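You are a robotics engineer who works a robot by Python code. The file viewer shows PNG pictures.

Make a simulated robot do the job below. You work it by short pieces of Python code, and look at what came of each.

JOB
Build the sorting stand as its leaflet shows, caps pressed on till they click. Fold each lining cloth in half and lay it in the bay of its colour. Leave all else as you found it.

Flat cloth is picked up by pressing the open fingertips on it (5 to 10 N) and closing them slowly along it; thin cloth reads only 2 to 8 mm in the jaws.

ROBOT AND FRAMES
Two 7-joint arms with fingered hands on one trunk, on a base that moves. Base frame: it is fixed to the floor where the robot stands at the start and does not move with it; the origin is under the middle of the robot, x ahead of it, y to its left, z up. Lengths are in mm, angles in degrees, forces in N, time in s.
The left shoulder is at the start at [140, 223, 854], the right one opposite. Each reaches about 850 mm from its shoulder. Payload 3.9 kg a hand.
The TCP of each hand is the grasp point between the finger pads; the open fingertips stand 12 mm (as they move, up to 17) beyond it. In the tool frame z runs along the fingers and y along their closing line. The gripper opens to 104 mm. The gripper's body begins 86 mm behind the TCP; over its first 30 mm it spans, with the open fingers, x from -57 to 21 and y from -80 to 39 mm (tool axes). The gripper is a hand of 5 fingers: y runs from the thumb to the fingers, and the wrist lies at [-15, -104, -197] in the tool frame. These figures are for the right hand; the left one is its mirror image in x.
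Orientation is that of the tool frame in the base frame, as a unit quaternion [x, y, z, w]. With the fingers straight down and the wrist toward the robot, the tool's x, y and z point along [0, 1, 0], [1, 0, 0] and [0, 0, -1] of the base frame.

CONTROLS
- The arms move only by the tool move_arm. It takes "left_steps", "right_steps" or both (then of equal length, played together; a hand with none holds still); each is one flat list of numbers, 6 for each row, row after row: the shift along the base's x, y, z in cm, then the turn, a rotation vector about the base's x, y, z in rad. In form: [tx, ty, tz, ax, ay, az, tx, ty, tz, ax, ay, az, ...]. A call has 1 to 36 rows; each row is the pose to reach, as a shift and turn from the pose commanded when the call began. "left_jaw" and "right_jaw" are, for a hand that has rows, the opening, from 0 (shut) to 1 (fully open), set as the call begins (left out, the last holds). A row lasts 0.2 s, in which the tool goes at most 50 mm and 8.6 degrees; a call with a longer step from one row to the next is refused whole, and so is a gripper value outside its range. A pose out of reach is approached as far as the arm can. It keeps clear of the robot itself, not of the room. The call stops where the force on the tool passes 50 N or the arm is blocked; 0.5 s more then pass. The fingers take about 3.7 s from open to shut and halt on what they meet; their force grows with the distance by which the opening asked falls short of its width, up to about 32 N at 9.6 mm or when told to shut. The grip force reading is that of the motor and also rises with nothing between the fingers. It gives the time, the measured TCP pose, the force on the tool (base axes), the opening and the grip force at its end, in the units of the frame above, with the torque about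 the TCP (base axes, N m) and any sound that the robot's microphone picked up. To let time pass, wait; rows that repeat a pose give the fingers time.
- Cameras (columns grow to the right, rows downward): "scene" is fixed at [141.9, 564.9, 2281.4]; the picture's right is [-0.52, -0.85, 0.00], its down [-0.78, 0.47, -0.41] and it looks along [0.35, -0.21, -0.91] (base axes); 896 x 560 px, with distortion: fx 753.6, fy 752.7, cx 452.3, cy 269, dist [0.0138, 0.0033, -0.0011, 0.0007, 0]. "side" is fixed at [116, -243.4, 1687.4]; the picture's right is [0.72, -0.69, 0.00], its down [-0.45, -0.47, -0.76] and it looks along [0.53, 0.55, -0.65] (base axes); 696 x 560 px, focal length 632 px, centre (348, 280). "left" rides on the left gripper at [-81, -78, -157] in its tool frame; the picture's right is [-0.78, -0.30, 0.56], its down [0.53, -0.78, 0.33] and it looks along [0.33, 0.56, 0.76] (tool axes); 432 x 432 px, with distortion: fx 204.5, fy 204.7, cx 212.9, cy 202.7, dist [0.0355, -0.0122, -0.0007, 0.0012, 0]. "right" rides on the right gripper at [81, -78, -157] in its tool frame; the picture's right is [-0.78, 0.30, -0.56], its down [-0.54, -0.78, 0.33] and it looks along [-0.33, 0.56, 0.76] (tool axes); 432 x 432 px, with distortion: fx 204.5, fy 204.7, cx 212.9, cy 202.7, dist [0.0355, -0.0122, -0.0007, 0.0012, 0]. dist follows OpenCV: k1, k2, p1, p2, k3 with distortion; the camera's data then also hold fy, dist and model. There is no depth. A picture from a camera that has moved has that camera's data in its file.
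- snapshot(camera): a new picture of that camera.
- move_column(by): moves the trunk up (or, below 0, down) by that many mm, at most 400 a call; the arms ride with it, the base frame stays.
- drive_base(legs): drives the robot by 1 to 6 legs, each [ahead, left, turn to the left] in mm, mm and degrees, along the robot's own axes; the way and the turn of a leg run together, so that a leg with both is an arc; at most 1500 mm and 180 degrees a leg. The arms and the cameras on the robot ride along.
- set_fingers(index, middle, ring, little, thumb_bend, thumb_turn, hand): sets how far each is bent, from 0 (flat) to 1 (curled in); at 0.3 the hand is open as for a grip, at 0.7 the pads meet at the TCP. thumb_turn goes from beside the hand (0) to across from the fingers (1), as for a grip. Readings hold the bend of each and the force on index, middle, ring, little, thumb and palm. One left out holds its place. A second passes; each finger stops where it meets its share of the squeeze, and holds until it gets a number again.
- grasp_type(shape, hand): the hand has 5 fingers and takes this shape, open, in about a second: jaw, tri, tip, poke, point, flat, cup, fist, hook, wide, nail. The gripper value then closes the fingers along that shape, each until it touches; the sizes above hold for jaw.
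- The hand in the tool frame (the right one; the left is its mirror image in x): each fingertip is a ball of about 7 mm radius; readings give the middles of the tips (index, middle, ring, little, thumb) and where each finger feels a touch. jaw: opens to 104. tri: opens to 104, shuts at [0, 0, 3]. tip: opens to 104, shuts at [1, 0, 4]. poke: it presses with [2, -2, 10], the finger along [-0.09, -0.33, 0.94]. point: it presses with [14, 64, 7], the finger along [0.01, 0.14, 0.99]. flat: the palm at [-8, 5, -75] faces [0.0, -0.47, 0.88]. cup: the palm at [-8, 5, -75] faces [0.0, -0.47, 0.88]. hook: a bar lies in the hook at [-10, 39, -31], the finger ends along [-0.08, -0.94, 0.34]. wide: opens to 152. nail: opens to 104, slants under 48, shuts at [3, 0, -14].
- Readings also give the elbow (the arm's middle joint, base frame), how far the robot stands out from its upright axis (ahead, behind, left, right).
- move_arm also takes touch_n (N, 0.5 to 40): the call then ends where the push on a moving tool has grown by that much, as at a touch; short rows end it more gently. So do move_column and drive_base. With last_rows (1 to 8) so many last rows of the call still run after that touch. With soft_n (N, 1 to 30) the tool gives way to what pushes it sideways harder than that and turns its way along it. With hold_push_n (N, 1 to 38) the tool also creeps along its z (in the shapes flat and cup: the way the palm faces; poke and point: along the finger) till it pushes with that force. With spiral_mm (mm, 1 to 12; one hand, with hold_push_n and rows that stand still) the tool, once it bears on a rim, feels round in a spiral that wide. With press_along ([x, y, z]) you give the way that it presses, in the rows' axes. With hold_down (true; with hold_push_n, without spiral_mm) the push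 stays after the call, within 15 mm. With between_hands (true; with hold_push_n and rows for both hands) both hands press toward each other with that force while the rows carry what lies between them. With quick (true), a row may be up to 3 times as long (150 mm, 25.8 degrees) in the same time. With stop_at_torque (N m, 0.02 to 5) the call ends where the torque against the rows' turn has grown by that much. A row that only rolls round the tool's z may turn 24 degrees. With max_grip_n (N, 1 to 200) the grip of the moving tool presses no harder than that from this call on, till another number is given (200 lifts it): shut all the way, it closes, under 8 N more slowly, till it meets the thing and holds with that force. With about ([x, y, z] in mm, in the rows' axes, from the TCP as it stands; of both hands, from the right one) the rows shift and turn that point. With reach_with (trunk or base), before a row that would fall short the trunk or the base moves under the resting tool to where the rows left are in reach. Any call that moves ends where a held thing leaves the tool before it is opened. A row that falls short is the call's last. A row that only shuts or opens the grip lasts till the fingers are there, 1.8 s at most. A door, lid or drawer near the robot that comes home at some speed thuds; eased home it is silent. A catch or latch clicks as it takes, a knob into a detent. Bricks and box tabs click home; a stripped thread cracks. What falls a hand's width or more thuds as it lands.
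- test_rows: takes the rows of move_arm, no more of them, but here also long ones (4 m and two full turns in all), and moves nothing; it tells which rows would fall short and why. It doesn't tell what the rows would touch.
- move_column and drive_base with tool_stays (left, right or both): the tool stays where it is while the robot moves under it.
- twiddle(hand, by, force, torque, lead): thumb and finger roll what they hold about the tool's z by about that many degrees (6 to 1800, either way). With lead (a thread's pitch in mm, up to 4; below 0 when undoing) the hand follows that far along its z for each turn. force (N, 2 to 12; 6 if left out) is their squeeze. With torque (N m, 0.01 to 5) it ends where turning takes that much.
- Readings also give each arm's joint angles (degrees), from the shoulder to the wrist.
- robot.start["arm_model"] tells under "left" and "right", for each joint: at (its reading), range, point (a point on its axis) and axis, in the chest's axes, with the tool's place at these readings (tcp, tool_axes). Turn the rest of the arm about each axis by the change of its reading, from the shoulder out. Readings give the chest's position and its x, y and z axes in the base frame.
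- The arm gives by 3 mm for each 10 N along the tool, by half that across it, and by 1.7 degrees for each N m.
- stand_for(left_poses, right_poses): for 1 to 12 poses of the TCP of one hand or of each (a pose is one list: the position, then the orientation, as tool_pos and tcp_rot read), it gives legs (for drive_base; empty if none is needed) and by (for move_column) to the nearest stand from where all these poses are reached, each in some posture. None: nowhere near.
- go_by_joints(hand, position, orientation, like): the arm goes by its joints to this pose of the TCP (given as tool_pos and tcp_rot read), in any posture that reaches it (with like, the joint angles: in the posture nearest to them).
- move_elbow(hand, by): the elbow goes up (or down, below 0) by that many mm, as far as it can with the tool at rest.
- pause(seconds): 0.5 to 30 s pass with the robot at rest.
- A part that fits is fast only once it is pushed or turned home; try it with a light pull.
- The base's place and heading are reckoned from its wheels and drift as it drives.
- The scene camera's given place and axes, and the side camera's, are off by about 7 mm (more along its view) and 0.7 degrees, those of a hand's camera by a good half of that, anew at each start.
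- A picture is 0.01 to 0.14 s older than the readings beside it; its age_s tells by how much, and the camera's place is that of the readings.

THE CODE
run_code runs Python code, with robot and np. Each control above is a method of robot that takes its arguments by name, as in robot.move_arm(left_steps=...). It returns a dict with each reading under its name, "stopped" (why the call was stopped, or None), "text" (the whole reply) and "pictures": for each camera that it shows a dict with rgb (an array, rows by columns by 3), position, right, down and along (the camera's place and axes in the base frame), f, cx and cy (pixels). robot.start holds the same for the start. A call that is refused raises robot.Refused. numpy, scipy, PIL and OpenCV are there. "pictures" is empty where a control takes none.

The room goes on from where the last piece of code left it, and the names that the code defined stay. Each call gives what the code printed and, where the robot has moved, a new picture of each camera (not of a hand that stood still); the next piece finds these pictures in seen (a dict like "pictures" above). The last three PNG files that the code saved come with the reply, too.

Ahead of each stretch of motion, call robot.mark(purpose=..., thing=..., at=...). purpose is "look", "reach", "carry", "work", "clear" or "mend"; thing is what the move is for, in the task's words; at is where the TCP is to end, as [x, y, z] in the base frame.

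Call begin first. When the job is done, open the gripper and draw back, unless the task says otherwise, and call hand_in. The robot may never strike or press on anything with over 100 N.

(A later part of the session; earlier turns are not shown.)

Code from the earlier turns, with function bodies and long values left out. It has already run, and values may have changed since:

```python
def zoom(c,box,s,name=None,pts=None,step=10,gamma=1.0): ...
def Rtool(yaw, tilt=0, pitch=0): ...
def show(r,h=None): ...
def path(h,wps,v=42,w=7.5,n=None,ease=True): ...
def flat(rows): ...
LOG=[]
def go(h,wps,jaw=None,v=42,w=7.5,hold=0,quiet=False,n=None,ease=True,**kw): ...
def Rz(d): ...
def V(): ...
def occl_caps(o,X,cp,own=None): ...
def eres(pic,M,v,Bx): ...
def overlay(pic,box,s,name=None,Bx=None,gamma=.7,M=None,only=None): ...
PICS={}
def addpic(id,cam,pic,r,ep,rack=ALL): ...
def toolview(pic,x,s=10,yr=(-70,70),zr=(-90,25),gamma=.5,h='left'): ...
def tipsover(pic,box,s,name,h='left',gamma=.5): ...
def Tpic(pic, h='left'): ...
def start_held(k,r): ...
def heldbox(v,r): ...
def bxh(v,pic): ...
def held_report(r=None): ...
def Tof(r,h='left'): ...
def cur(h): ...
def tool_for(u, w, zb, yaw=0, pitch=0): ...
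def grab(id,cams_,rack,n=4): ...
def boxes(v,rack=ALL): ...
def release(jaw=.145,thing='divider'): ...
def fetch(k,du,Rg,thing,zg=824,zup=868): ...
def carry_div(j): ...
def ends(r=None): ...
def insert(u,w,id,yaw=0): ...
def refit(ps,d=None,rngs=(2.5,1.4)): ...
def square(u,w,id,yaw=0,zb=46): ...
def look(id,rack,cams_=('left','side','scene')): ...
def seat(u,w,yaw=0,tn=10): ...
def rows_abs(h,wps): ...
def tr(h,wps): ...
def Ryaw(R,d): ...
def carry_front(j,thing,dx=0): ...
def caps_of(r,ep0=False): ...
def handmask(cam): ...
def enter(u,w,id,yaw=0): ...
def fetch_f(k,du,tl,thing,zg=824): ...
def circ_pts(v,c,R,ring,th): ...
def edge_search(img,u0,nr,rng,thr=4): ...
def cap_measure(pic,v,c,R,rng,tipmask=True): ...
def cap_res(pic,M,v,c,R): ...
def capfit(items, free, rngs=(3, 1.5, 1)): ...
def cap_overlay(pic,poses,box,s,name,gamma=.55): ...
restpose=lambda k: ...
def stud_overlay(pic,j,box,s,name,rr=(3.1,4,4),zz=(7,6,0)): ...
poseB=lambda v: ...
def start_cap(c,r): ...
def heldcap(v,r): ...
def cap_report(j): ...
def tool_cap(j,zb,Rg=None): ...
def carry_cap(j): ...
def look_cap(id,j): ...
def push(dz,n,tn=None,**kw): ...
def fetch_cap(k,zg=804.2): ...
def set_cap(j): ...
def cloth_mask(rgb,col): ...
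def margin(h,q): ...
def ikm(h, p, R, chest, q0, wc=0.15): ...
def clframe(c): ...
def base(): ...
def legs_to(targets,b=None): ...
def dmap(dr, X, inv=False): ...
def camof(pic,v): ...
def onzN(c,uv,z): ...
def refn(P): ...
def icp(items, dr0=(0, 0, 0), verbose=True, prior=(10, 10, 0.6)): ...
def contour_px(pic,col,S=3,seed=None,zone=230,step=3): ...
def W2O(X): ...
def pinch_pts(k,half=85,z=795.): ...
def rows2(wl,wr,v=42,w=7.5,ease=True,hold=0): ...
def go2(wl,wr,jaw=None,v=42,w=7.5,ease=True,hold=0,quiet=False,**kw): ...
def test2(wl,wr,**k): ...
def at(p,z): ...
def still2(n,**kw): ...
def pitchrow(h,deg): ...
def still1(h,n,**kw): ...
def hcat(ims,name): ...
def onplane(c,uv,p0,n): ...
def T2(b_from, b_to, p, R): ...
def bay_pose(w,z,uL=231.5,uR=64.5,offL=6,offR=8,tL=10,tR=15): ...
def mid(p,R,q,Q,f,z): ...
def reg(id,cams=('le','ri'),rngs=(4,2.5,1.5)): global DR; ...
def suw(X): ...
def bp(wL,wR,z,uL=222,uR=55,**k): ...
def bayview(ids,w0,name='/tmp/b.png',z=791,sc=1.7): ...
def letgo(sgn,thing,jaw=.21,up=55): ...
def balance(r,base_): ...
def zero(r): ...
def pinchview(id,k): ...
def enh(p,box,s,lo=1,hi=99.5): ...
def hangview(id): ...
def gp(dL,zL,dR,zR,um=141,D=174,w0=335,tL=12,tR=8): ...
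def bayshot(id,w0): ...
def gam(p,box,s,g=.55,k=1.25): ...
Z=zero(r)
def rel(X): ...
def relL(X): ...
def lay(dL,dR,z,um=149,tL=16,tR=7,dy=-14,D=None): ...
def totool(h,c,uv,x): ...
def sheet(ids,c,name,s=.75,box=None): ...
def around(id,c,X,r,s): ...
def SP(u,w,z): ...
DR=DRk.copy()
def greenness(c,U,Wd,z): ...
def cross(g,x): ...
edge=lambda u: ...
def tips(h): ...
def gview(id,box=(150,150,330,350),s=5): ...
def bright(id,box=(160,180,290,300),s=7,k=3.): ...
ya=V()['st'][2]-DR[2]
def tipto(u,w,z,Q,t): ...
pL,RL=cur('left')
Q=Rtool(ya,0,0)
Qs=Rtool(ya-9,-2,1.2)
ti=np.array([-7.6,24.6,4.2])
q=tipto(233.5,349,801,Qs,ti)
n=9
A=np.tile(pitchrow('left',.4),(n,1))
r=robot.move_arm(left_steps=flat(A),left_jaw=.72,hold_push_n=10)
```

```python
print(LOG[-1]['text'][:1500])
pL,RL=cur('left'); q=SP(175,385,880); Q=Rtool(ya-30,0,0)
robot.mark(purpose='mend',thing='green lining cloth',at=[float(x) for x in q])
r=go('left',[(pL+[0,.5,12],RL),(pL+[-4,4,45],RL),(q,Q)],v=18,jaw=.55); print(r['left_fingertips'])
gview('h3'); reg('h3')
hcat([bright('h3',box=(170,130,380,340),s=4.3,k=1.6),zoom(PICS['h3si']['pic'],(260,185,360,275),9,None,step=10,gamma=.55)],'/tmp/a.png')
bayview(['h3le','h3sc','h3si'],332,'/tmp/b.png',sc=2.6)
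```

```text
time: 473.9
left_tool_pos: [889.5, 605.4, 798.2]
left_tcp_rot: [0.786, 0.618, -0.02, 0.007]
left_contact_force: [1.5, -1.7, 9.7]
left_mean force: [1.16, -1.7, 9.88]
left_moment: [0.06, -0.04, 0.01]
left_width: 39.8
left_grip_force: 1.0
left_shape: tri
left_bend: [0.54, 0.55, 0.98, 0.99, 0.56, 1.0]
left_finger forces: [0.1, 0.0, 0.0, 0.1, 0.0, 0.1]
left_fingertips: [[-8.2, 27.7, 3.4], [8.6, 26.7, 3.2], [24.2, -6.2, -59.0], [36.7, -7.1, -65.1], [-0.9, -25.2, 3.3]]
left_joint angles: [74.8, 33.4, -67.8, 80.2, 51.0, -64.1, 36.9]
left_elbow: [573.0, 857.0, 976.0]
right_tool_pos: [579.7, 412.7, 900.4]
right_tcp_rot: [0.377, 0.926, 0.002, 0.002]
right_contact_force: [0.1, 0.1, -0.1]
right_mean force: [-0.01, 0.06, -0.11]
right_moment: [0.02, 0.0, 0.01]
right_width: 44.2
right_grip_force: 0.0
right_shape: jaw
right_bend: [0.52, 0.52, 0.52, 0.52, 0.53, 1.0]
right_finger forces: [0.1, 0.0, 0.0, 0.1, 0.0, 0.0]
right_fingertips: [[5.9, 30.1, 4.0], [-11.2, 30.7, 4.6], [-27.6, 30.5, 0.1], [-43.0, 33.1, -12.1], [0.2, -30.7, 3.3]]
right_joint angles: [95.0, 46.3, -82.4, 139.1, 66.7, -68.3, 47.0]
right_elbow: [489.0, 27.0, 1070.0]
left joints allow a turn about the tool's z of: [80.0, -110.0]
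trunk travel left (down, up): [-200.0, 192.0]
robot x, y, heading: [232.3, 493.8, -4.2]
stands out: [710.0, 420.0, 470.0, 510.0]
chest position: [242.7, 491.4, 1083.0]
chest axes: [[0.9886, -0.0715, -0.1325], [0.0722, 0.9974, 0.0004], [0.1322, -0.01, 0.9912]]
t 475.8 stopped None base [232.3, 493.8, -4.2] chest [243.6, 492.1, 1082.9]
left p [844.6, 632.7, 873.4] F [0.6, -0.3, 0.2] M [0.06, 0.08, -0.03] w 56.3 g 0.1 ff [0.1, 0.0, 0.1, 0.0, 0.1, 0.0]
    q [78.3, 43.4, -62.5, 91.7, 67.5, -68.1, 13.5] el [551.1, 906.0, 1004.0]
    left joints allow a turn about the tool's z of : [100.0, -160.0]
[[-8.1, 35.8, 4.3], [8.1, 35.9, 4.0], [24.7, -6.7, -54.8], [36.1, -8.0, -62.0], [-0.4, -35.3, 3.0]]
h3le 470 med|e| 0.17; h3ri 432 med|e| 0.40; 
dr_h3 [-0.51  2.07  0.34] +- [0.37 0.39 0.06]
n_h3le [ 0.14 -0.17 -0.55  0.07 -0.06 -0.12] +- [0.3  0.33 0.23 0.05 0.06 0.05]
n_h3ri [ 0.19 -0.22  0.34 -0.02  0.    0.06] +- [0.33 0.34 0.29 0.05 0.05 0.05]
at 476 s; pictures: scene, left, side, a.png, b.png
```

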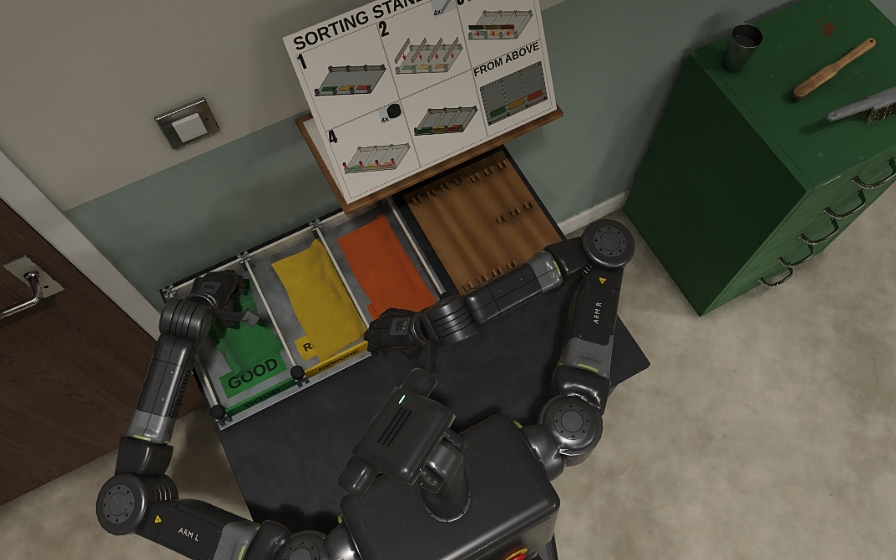

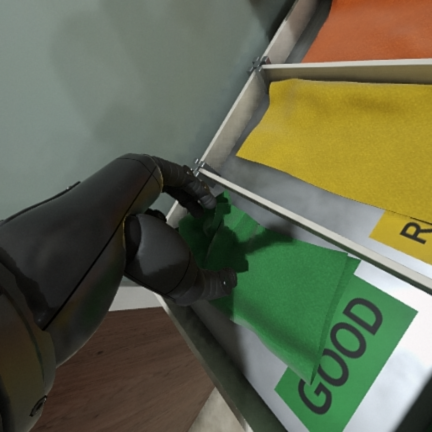

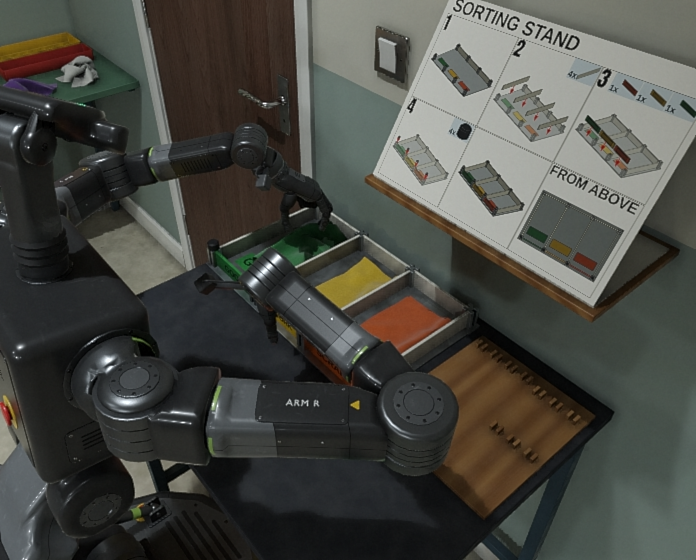

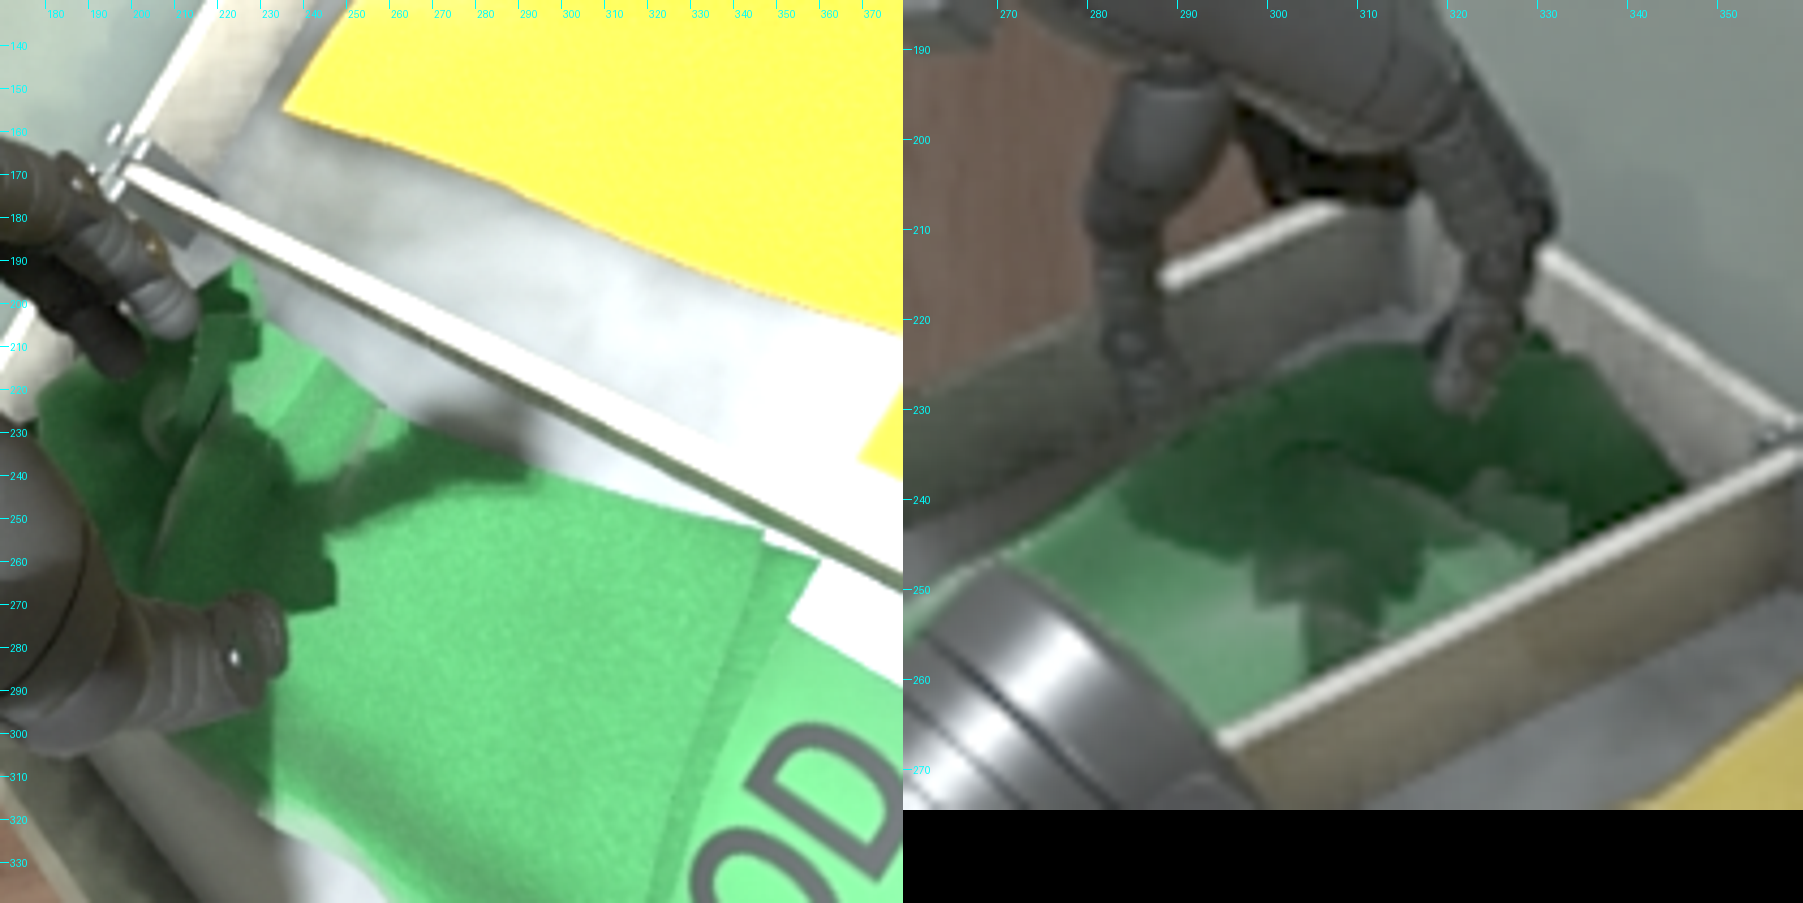

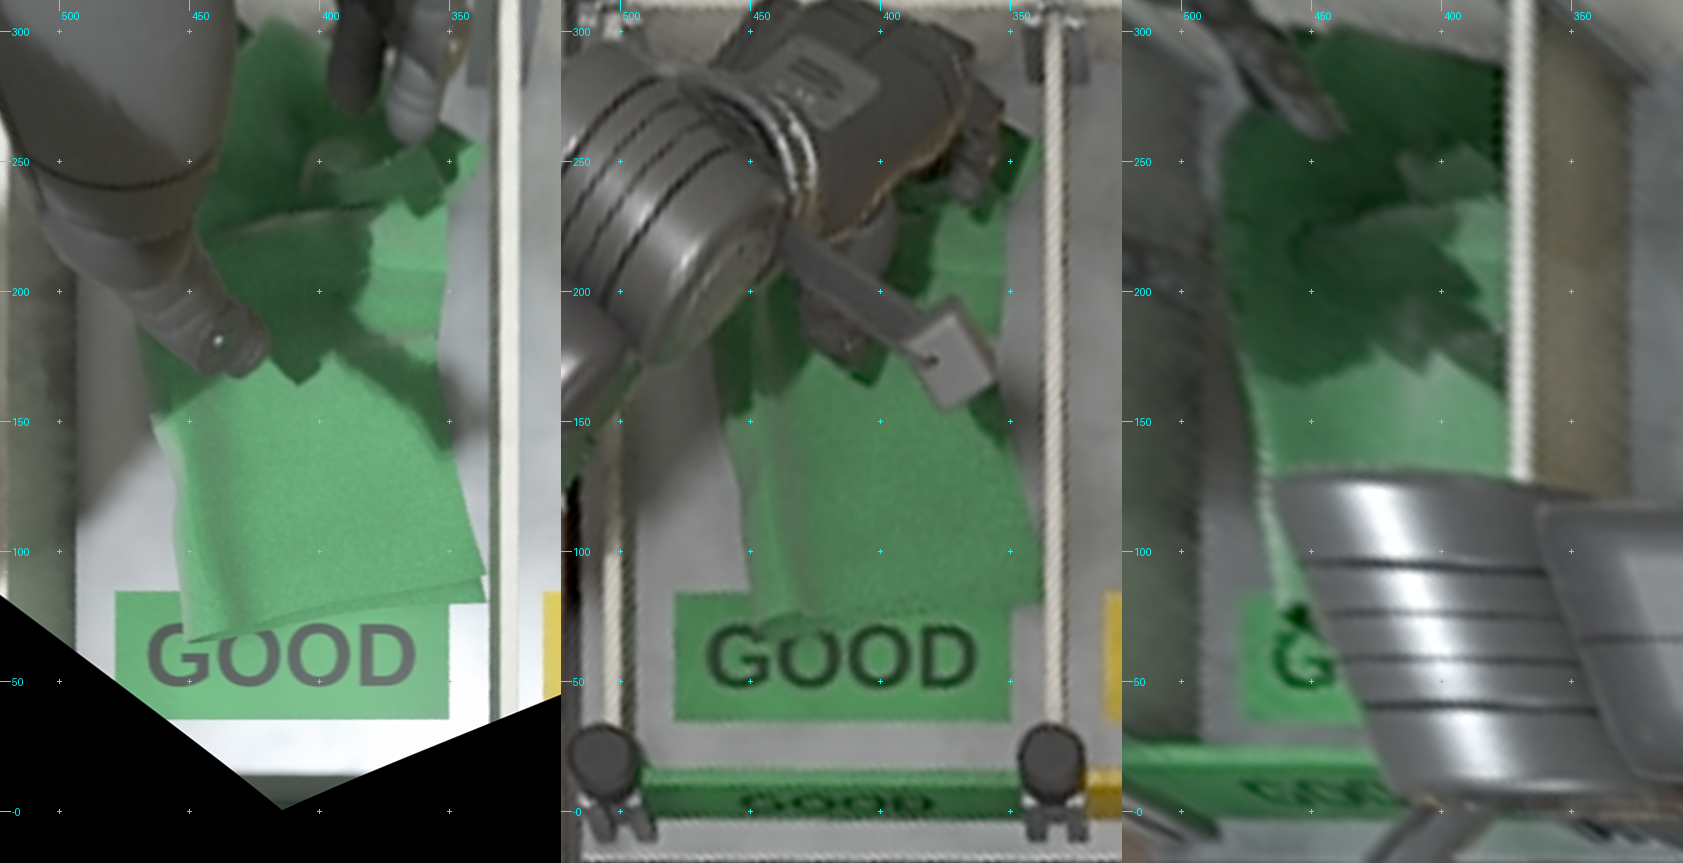

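```python
ya=V()['st'][2]-DR[2]
pL,RL=cur('left'); pR,RR=cur('right')
qL=SP(238,425,890); QL=Rtool(ya-80,6); qR=SP(112,388,808); QR=Rtool(ya+88,-3)
wl=[mid(pL,RL,qL,QL,.9,889),(qL,QL)]
wr=[mid(pR,RR,qR,QR,.55,895),mid(pR,RR,qR,QR,.96,862),(qR,QR)]
# left first clears, right follows: compress left's timing
A=path('left',wl,n=8); B=path('right',wr,v=30); A=np.vstack([A]+[A[-1:]]*(len(B)-len(A))); print(len(A),len(B))
t=robot.test_rows(left_steps=flat(A),right_steps=flat(B)); print(t['text'][:400]); assert 'every row' in t['text']
robot.mark(purpose='mend',thing='green lining cloth',at=[float(x) for x in qR])
r=robot.move_arm(left_steps=flat(A),right_steps=flat(B),right_jaw=.08); LOG.append(r); show(r); Z=zero(r); print(tips('right').round(1))
gview('h4'); reg('h4')
hcat([bright('h4',box=(170,110,400,340),s=3.9,k=1.6),zoom(PICS['h4ri']['pic'],(110,130,330,350),4,None,step=20,gamma=.55)],'/tmp/a.png')
bayview(['h4le','h4sc','h4ri'],332,'/tmp/b.png',sc=2.6)
```

```text
14 14
every row is in reach
left fingertips at the last pose, as now bent (base frame): [[909.0, 628.0, 885.0], [925.0, 630.0, 887.0], [931.0, 673.0, 947.0], [941.0, 675.0, 955.0], [909.0, 700.0, 887.0]]
right fingertips at the last pose, as now bent (base frame): [[782.0, 668.0, 804.0], [799.0, 667.0, 804.0], [814.0, 665.0, 809.0], [830.0, 666.0, 822.0], [781.0, 607.0, 805.0]]
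t 479.4 stopped None base [232.3, 493.8, -4.2] chest [245.0, 493.4, 1082.8]
left p [912.5, 664.9, 889.6] F [0.3, -0.4, -0.2] M [0.06, 0.03, -0.03] w 56.3 g 0.1 ff [0.1, 0.0, 0.0, 0.0, 0.0, 0.0]
    q [87.3, 27.8, -57.4, 44.5, 95.6, -82.9, -69.4] el [601.0, 828.0, 1036.0]
right p [784.5, 638.1, 807.7] F [-0.1, -0.1, -0.2] M [0.06, -0.01, 0.01] w 9.1 g 0.0 ff [0.0, 0.0, 0.1, 0.0, 0.1, 0.0]
    q [87.3, -5.7, -85.9, 54.1, 96.2, -55.0, -35.4] el [587.0, 296.0, 1022.0]
    left joints allow a turn about the tool's z of : [10.0, -190.0]
    right joints allow a turn about the tool's z of : [110.0, -20.0]
[[106.8 400.7 803.6]
 [123.5 399.9 804.4]
 [139.5 400.2 809.5]
 [155.  401.2 821.5]
 [111.9 376.5 805. ]]
h4le 409 med|e| 0.20; h4ri 452 med|e| 0.31; 
dr_h4 [-1.76  3.51  0.16] +- [0.39 0.37 0.05]
n_h4le [ 0.08 -0.13  0.28  0.04 -0.03  0.05] +- [0.29 0.34 0.26 0.05 0.05 0.05]
n_h4ri [-0.25 -0.05  0.48 -0.   -0.03 -0.04] +- [0.3  0.31 0.25 0.05 0.06 0.05]
at 479 s; pictures: scene, right, left, side, a.png, b.png
```

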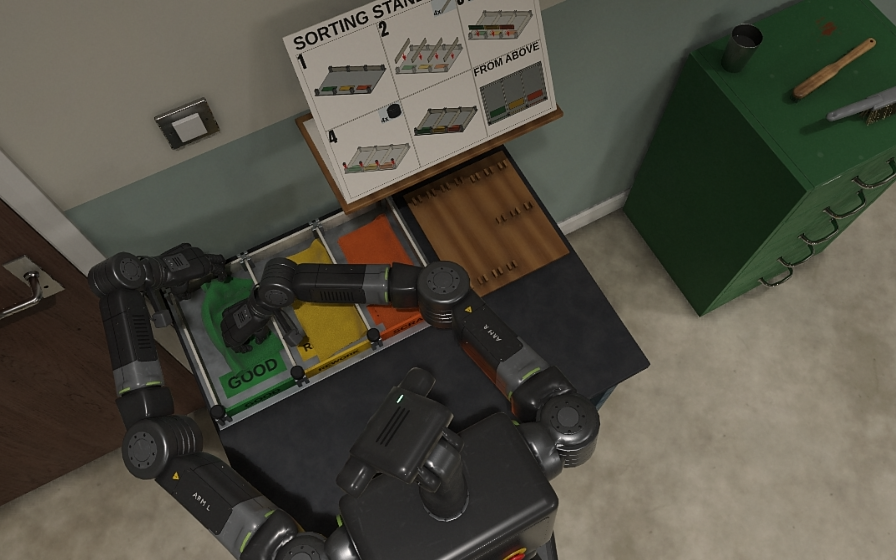

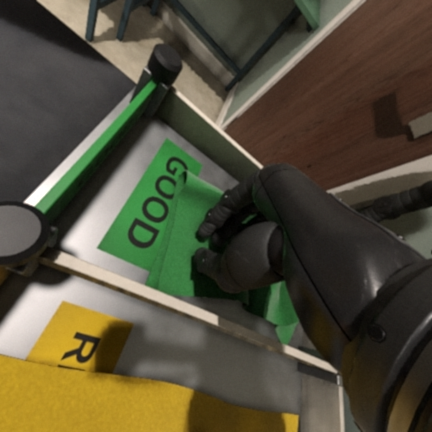

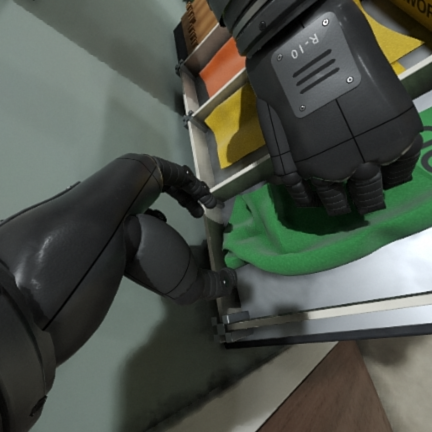

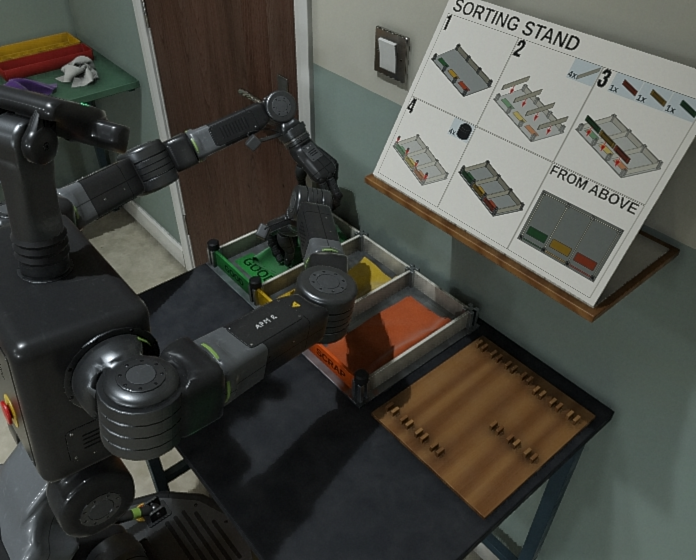

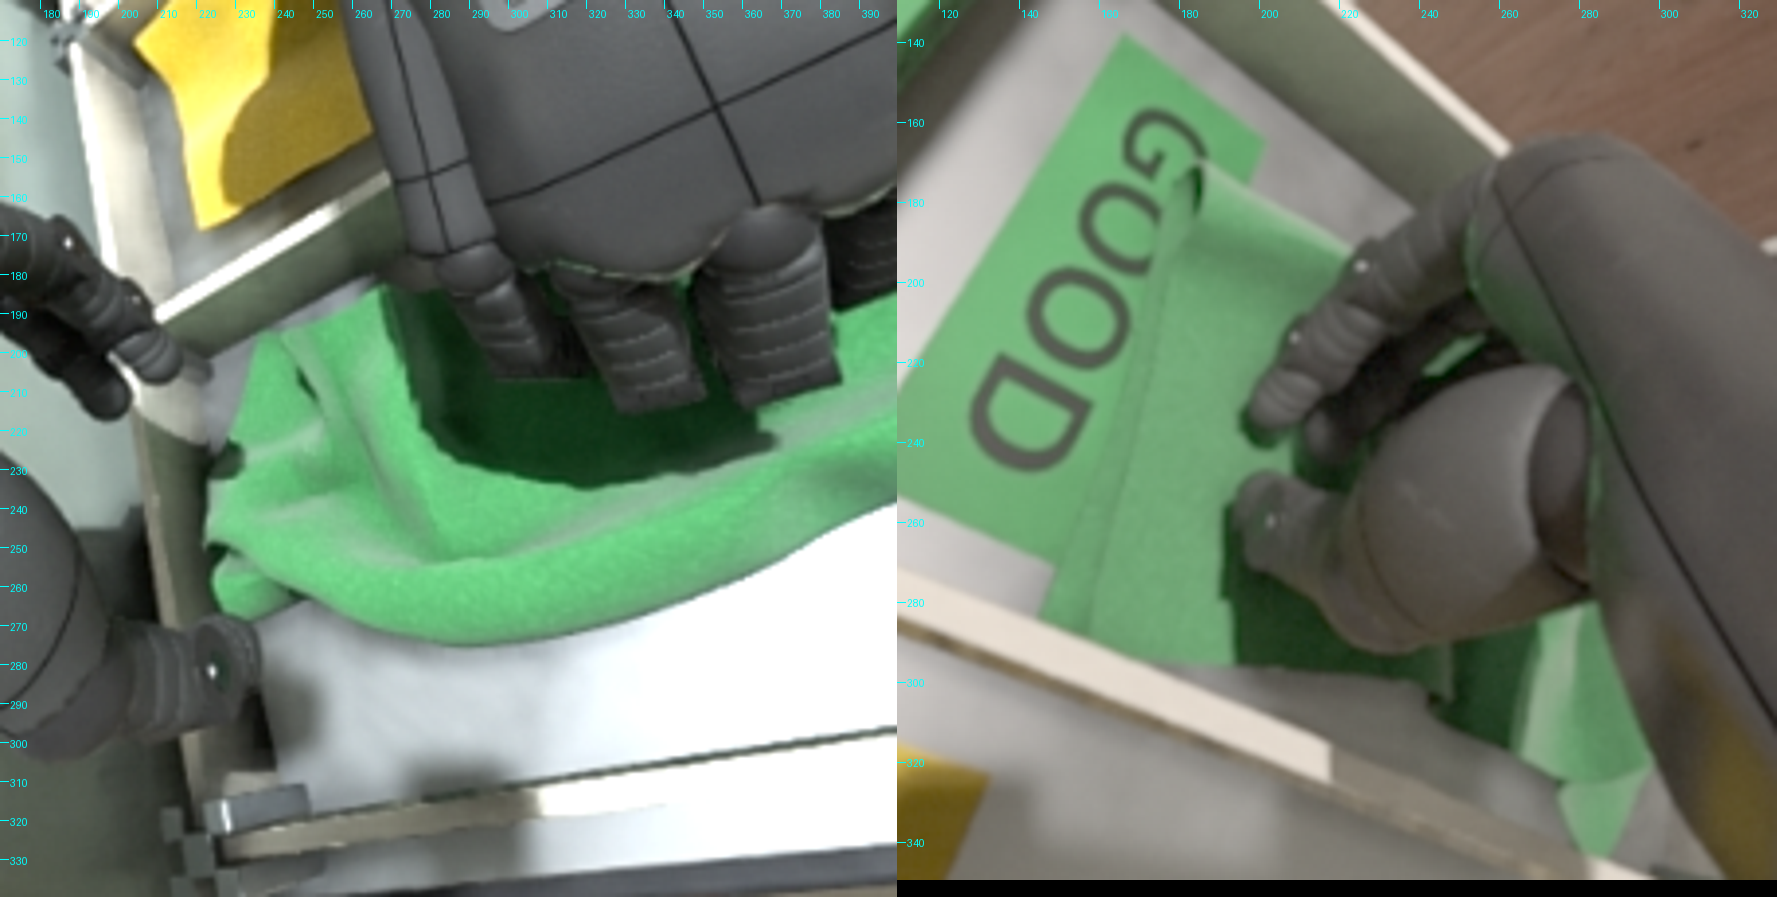

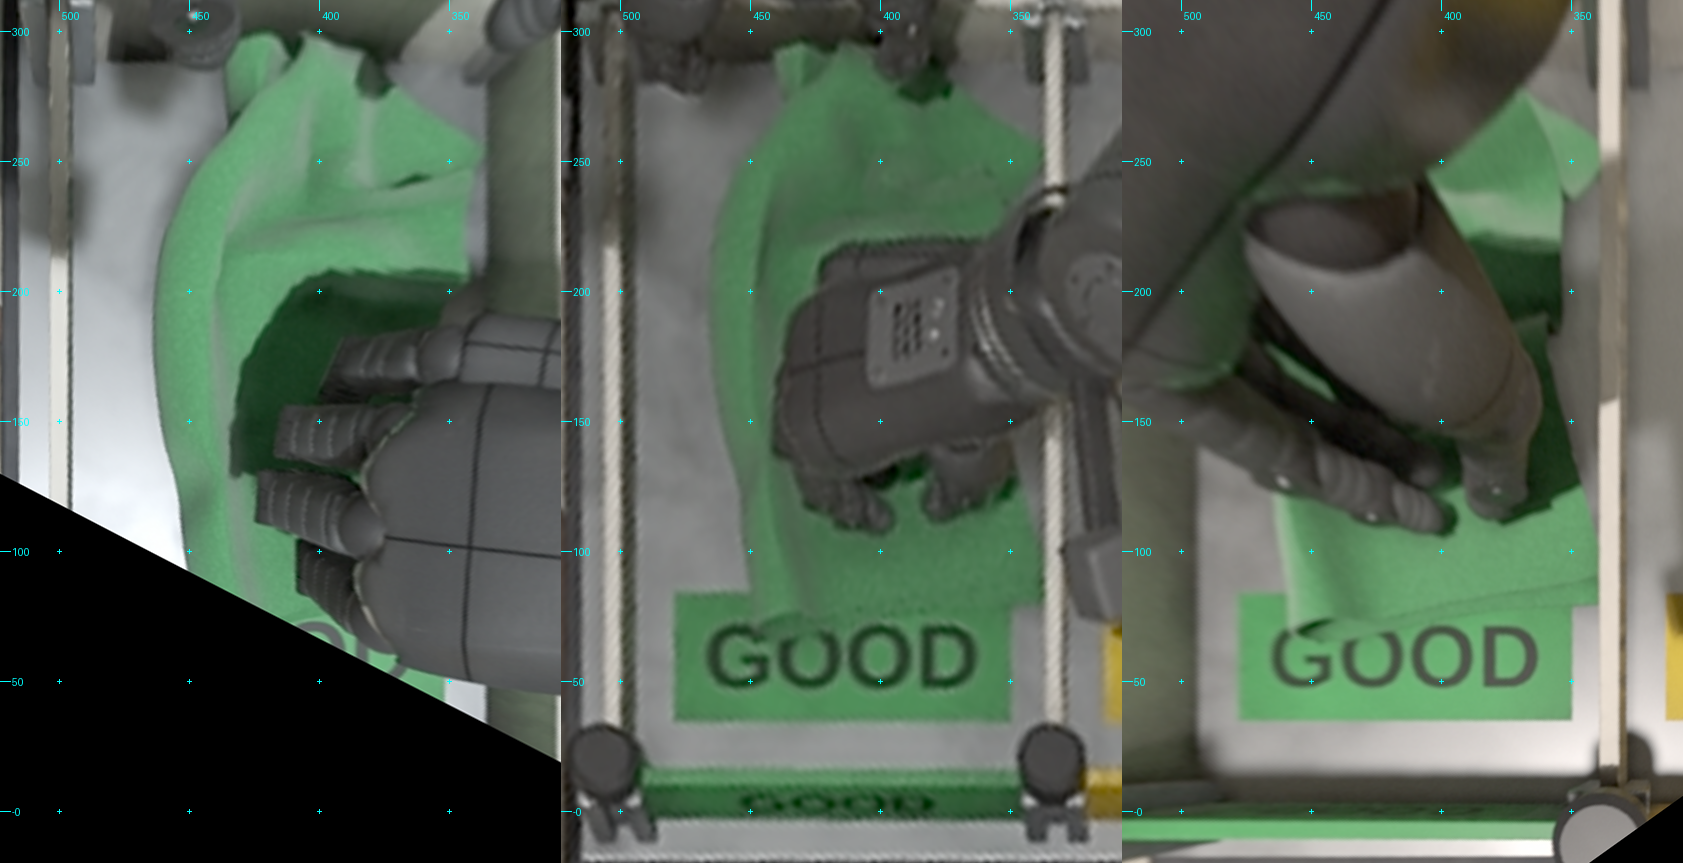

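```python
p,R=cur('right'); robot.mark(purpose='mend',thing='green lining cloth',at=[float(x) for x in p+Rz(ya)@[-58,20,-8]])
r=go('right',[(at(p,803),R)],n=1,quiet=True)
r=still1('right',4,hold_push_n=7); balance(r,Z)
n=10; s_=np.linspace(0,1,n+1)[1:]; s_=.6*s_+.4*(3*s_**2-2*s_**3); A=np.zeros((n,6)); A[:,:3]=np.outer(s_,Rz(ya)@[-5.8,2.0,0])
r=robot.move_arm(right_steps=flat(A),hold_push_n=7); LOG.append(r); show(r,'right'); print(tips('right').round(1))
gview('h5')
hcat([bright('h5',box=(170,110,400,340),s=3.9,k=1.3),zoom(PICS['h5ri']['pic'],(110,130,330,350),4,None,step=20,gamma=.55)],'/tmp/a.png')
bayview(['h5le','h5sc','h5ri'],332,'/tmp/b.png',sc=2.6)
```

```text
t 481.7 stopped None base [232.3, 493.8, -4.2] chest [244.2, 493.4, 1082.9]
right p [784.2, 638.2, 799.2] F [0.1, 0.8, 6.9] M [0.08, 0.01, 0.02] w 9.3 g 0.0 ff [0.1, 0.0, 0.0, 0.0, 0.0, 0.0]
    q [86.2, -5.8, -85.7, 53.5, 95.8, -54.4, -36.4] el [586.0, 296.0, 1016.0]
    left_mean force : [0.27, -0.41, -0.23]
    right_mean force : [0.13, 0.33, 2.82]
    right joints allow a turn about the tool's z of : [110.0, -20.0]
left push -0.1 centre of push along tool y 11.1 tips [[-8.1, 35.8, 4.3], [8.1, 35.9, 4.0], [24.7, -6.7, -54.8], [36.1, -8.0, -62.0], [-0.4, -35.3, 3.0]]
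right push 7.1 centre of push along tool y 1.2 tips [[6.1, 10.5, 4.4], [-10.7, 11.8, 3.8], [-26.9, 12.6, -0.4], [-43.0, 14.0, -11.6], [0.1, -12.0, 2.8]]
t 484.1 stopped None base [232.3, 493.8, -4.2] chest [244.4, 493.2, 1082.8]
right p [729.1, 662.2, 798.4] F [1.5, -0.6, 7.8] M [-0.01, -0.01, 0.03] w 4.8 g 0.7 ff [0.0, 0.0, 0.0, 0.0, 0.1, 0.0]
    q [86.5, -3.8, -89.1, 67.9, 88.2, -51.2, -20.8] el [587.0, 285.0, 1016.0]
    right joints allow a turn about the tool's z of : [100.0, -40.0]
[[ 48.7 417.3 794.8]
 [ 66.1 417.9 794.7]
 [ 82.9 412.3 801. ]
 [ 95.4 414.  813.1]
 [ 56.9 401.3 796.9]]
at 484 s; pictures: scene, right, side, a.png, b.png
```

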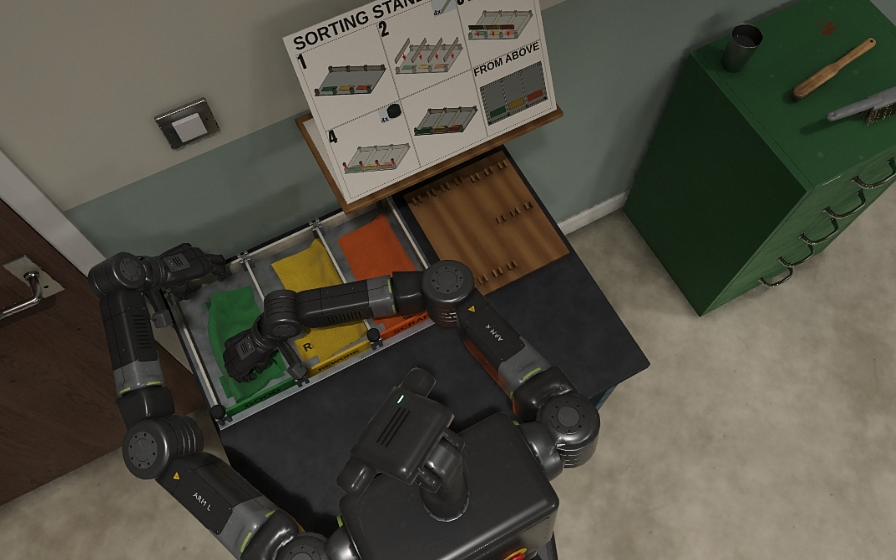

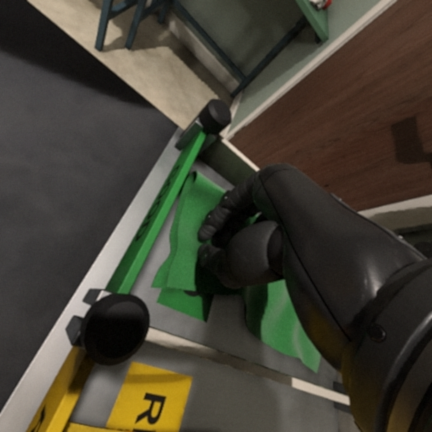

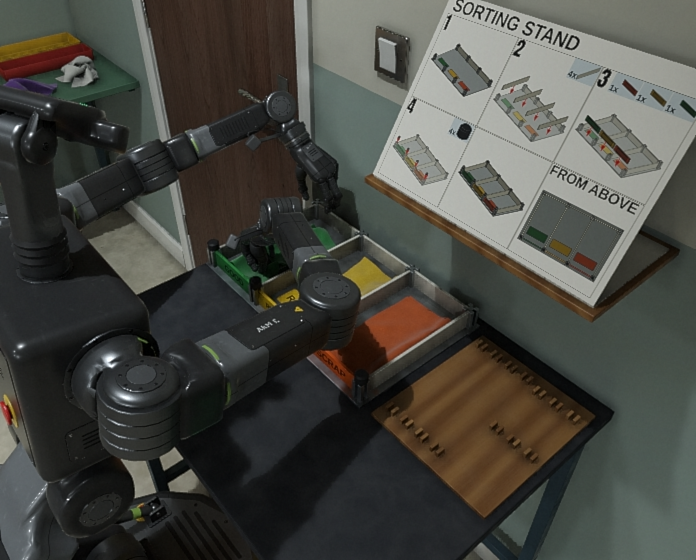

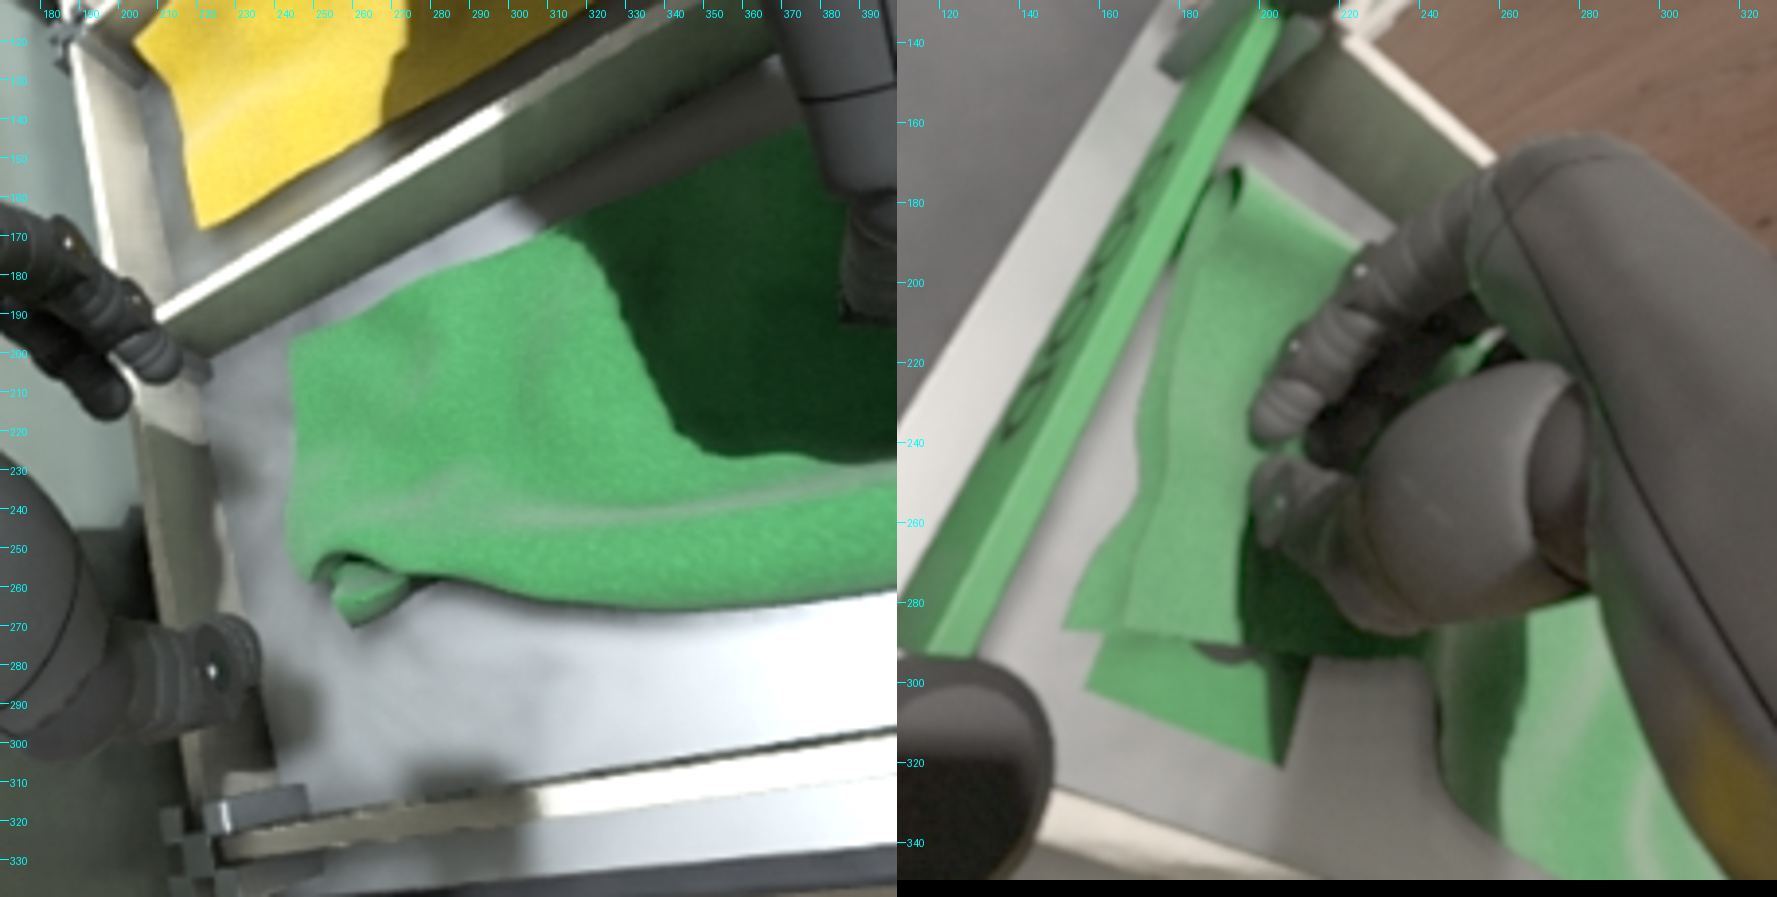

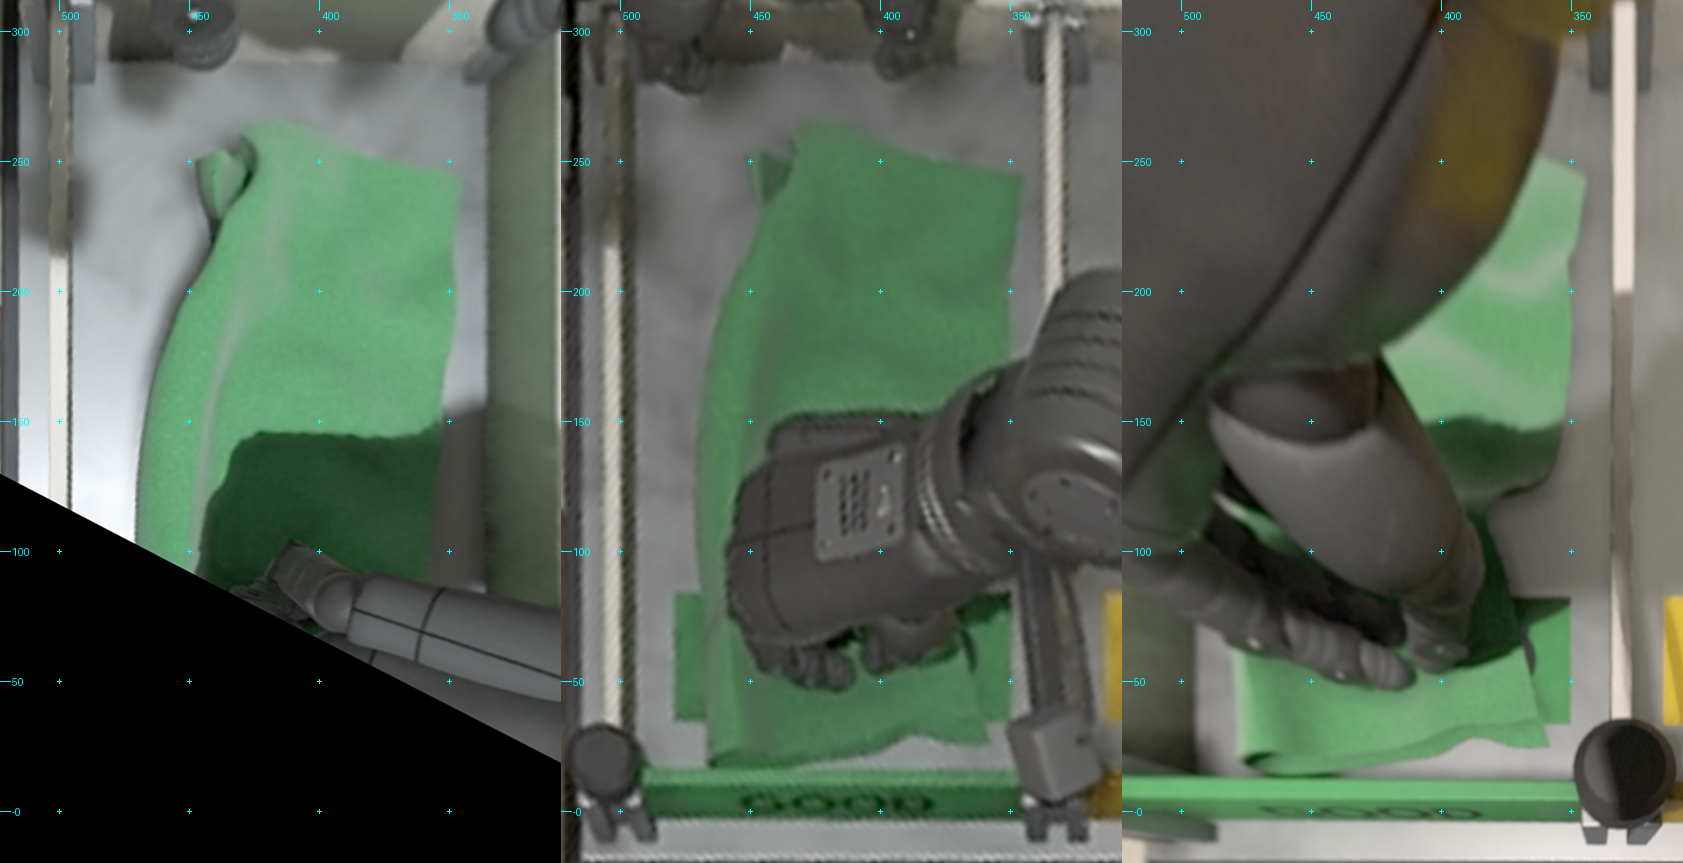

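```python
Qs=Rtool(ya-88,5,1.5); q=SP(231,385,804)
robot.mark(purpose='mend',thing='green lining cloth',at=[float(x) for x in SP(257,392,799)])
r=go('left',[(at(q,850)+[0,8,0],Qs),(q,Qs)],jaw=.17,n=9); Z['left']=zero(r)['left']; print(tips('left').round(1))
r=still1('left',4,hold_push_n=6); balance(r,Z); print(tips('left').round(1), r['right_contact_force'])
n=7; s_=np.linspace(0,1,n+1)[1:]; A=np.zeros((n,6)); A[:,:3]=np.outer(s_,Rz(ya)@[2.5,.6,0])
r=robot.move_arm(left_steps=flat(A),hold_push_n=6); LOG.append(r); show(r); print(tips('left').round(1))
gview('h6')
hcat([bright('h6',box=(170,110,432,360),s=3.5,k=1.6),zoom(PICS['h6ri']['pic'],(110,130,330,400),3.3,None,step=20,gamma=.55)],'/tmp/a.png')
bayview(['h6le','h6sc','h6ri'],332,'/tmp/b.png',sc=2.6)
```

```text
t 486.3 stopped None base [232.3, 493.8, -4.2] chest [244.5, 492.9, 1082.8]
left p [904.0, 625.0, 804.0] F [0.5, -0.1, 0.1] M [0.03, 0.06, -0.04] w 17.4 g 0.1 ff [0.0, 0.1, 0.1, 0.0, 0.0, 0.1]
    q [81.4, 20.6, -57.9, 37.4, 93.6, -80.6, -80.0] el [607.0, 789.0, 1001.0]
    left joints allow a turn about the tool's z of : [10.0, -90.0]
[[223.3 368.4 799.1]
 [242.  369.7 801.1]
 [251.4 390.6 860.9]
 [263.2 392.5 867.3]
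 [232.4 402.4 801.2]]
t 487.5 stopped None base [232.3, 493.8, -4.2] chest [243.5, 492.9, 1082.9]
left p [904.6, 625.9, 799.4] F [-0.9, -0.1, 5.8] M [0.02, 0.05, -0.02] w 17.3 g 0.0 ff [0.0, 0.8, 0.0, 0.0, 0.1, 0.1]
    q [81.1, 20.1, -57.6, 36.0, 93.6, -80.3, -81.3] el [607.0, 786.0, 1000.0]
    left_mean force : [-0.3, 0.07, 2.44]
    left_touch : [None, [7.3, 51.6, -27.2], None, None, None]
    right_mean force : [1.34, -0.32, 7.26]
    left joints allow a turn about the tool's z of : [10.0, -90.0]
left push 5.8 centre of push along tool y 1.5 tips [[-8.7, 15.5, 4.7], [9.4, 15.5, 3.3], [24.7, -6.7, -54.8], [37.0, -8.4, -60.1], [0.9, -17.5, 3.4]]
right push 7.5 centre of push along tool y -6.1 tips [[6.4, 7.7, 3.2], [-10.9, 8.9, 4.3], [-28.2, 3.8, -1.0], [-41.3, 5.9, -12.3], [-2.4, -8.0, 1.7]]
[[224.6 370.1 793.6]
 [242.5 370.6 796.6]
 [251.8 391.7 856.3]
 [263.6 393.7 862.8]
 [232.9 403.3 796.5]] [1.2, -0.4, 7.4]
t 489.3 stopped None base [232.3, 493.8, -4.2] chest [243.5, 492.7, 1082.8]
left p [923.5, 628.2, 799.7] F [-2.0, -0.4, 5.4] M [0.05, 0.1, -0.02] w 18.4 g 0.1 ff [0.0, 0.0, 0.0, 0.0, 0.0, 0.0]
    q [87.8, 9.8, -57.1, 10.7, 93.5, -82.1, -94.4] el [622.0, 727.0, 1034.0]
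right p [728.9, 662.1, 798.4] F [1.6, -0.5, 7.1] M [0.01, -0.03, 0.01] w 4.6 g 0.6 ff [0.0, 0.0, 0.1, 0.1, 0.0, 0.0]
    q [86.4, -3.9, -89.1, 67.7, 88.3, -51.2, -20.9] el [587.0, 286.0, 1016.0]
    left hand out of reach, approached as far as the arm can : row 6 (row 6: the arm is stretched; short by 1.0 mm and 0.0 degrees)
    left joints allow a turn about the tool's z of : [0.0, 0.0]
[[242.8 373.4 794.9]
 [259.9 374.  796.6]
 [270.7 395.4 856.6]
 [282.5 397.3 862.9]
 [250.  406.5 797.1]]
at 489 s; pictures: scene, left, side, a.png, b.png
```

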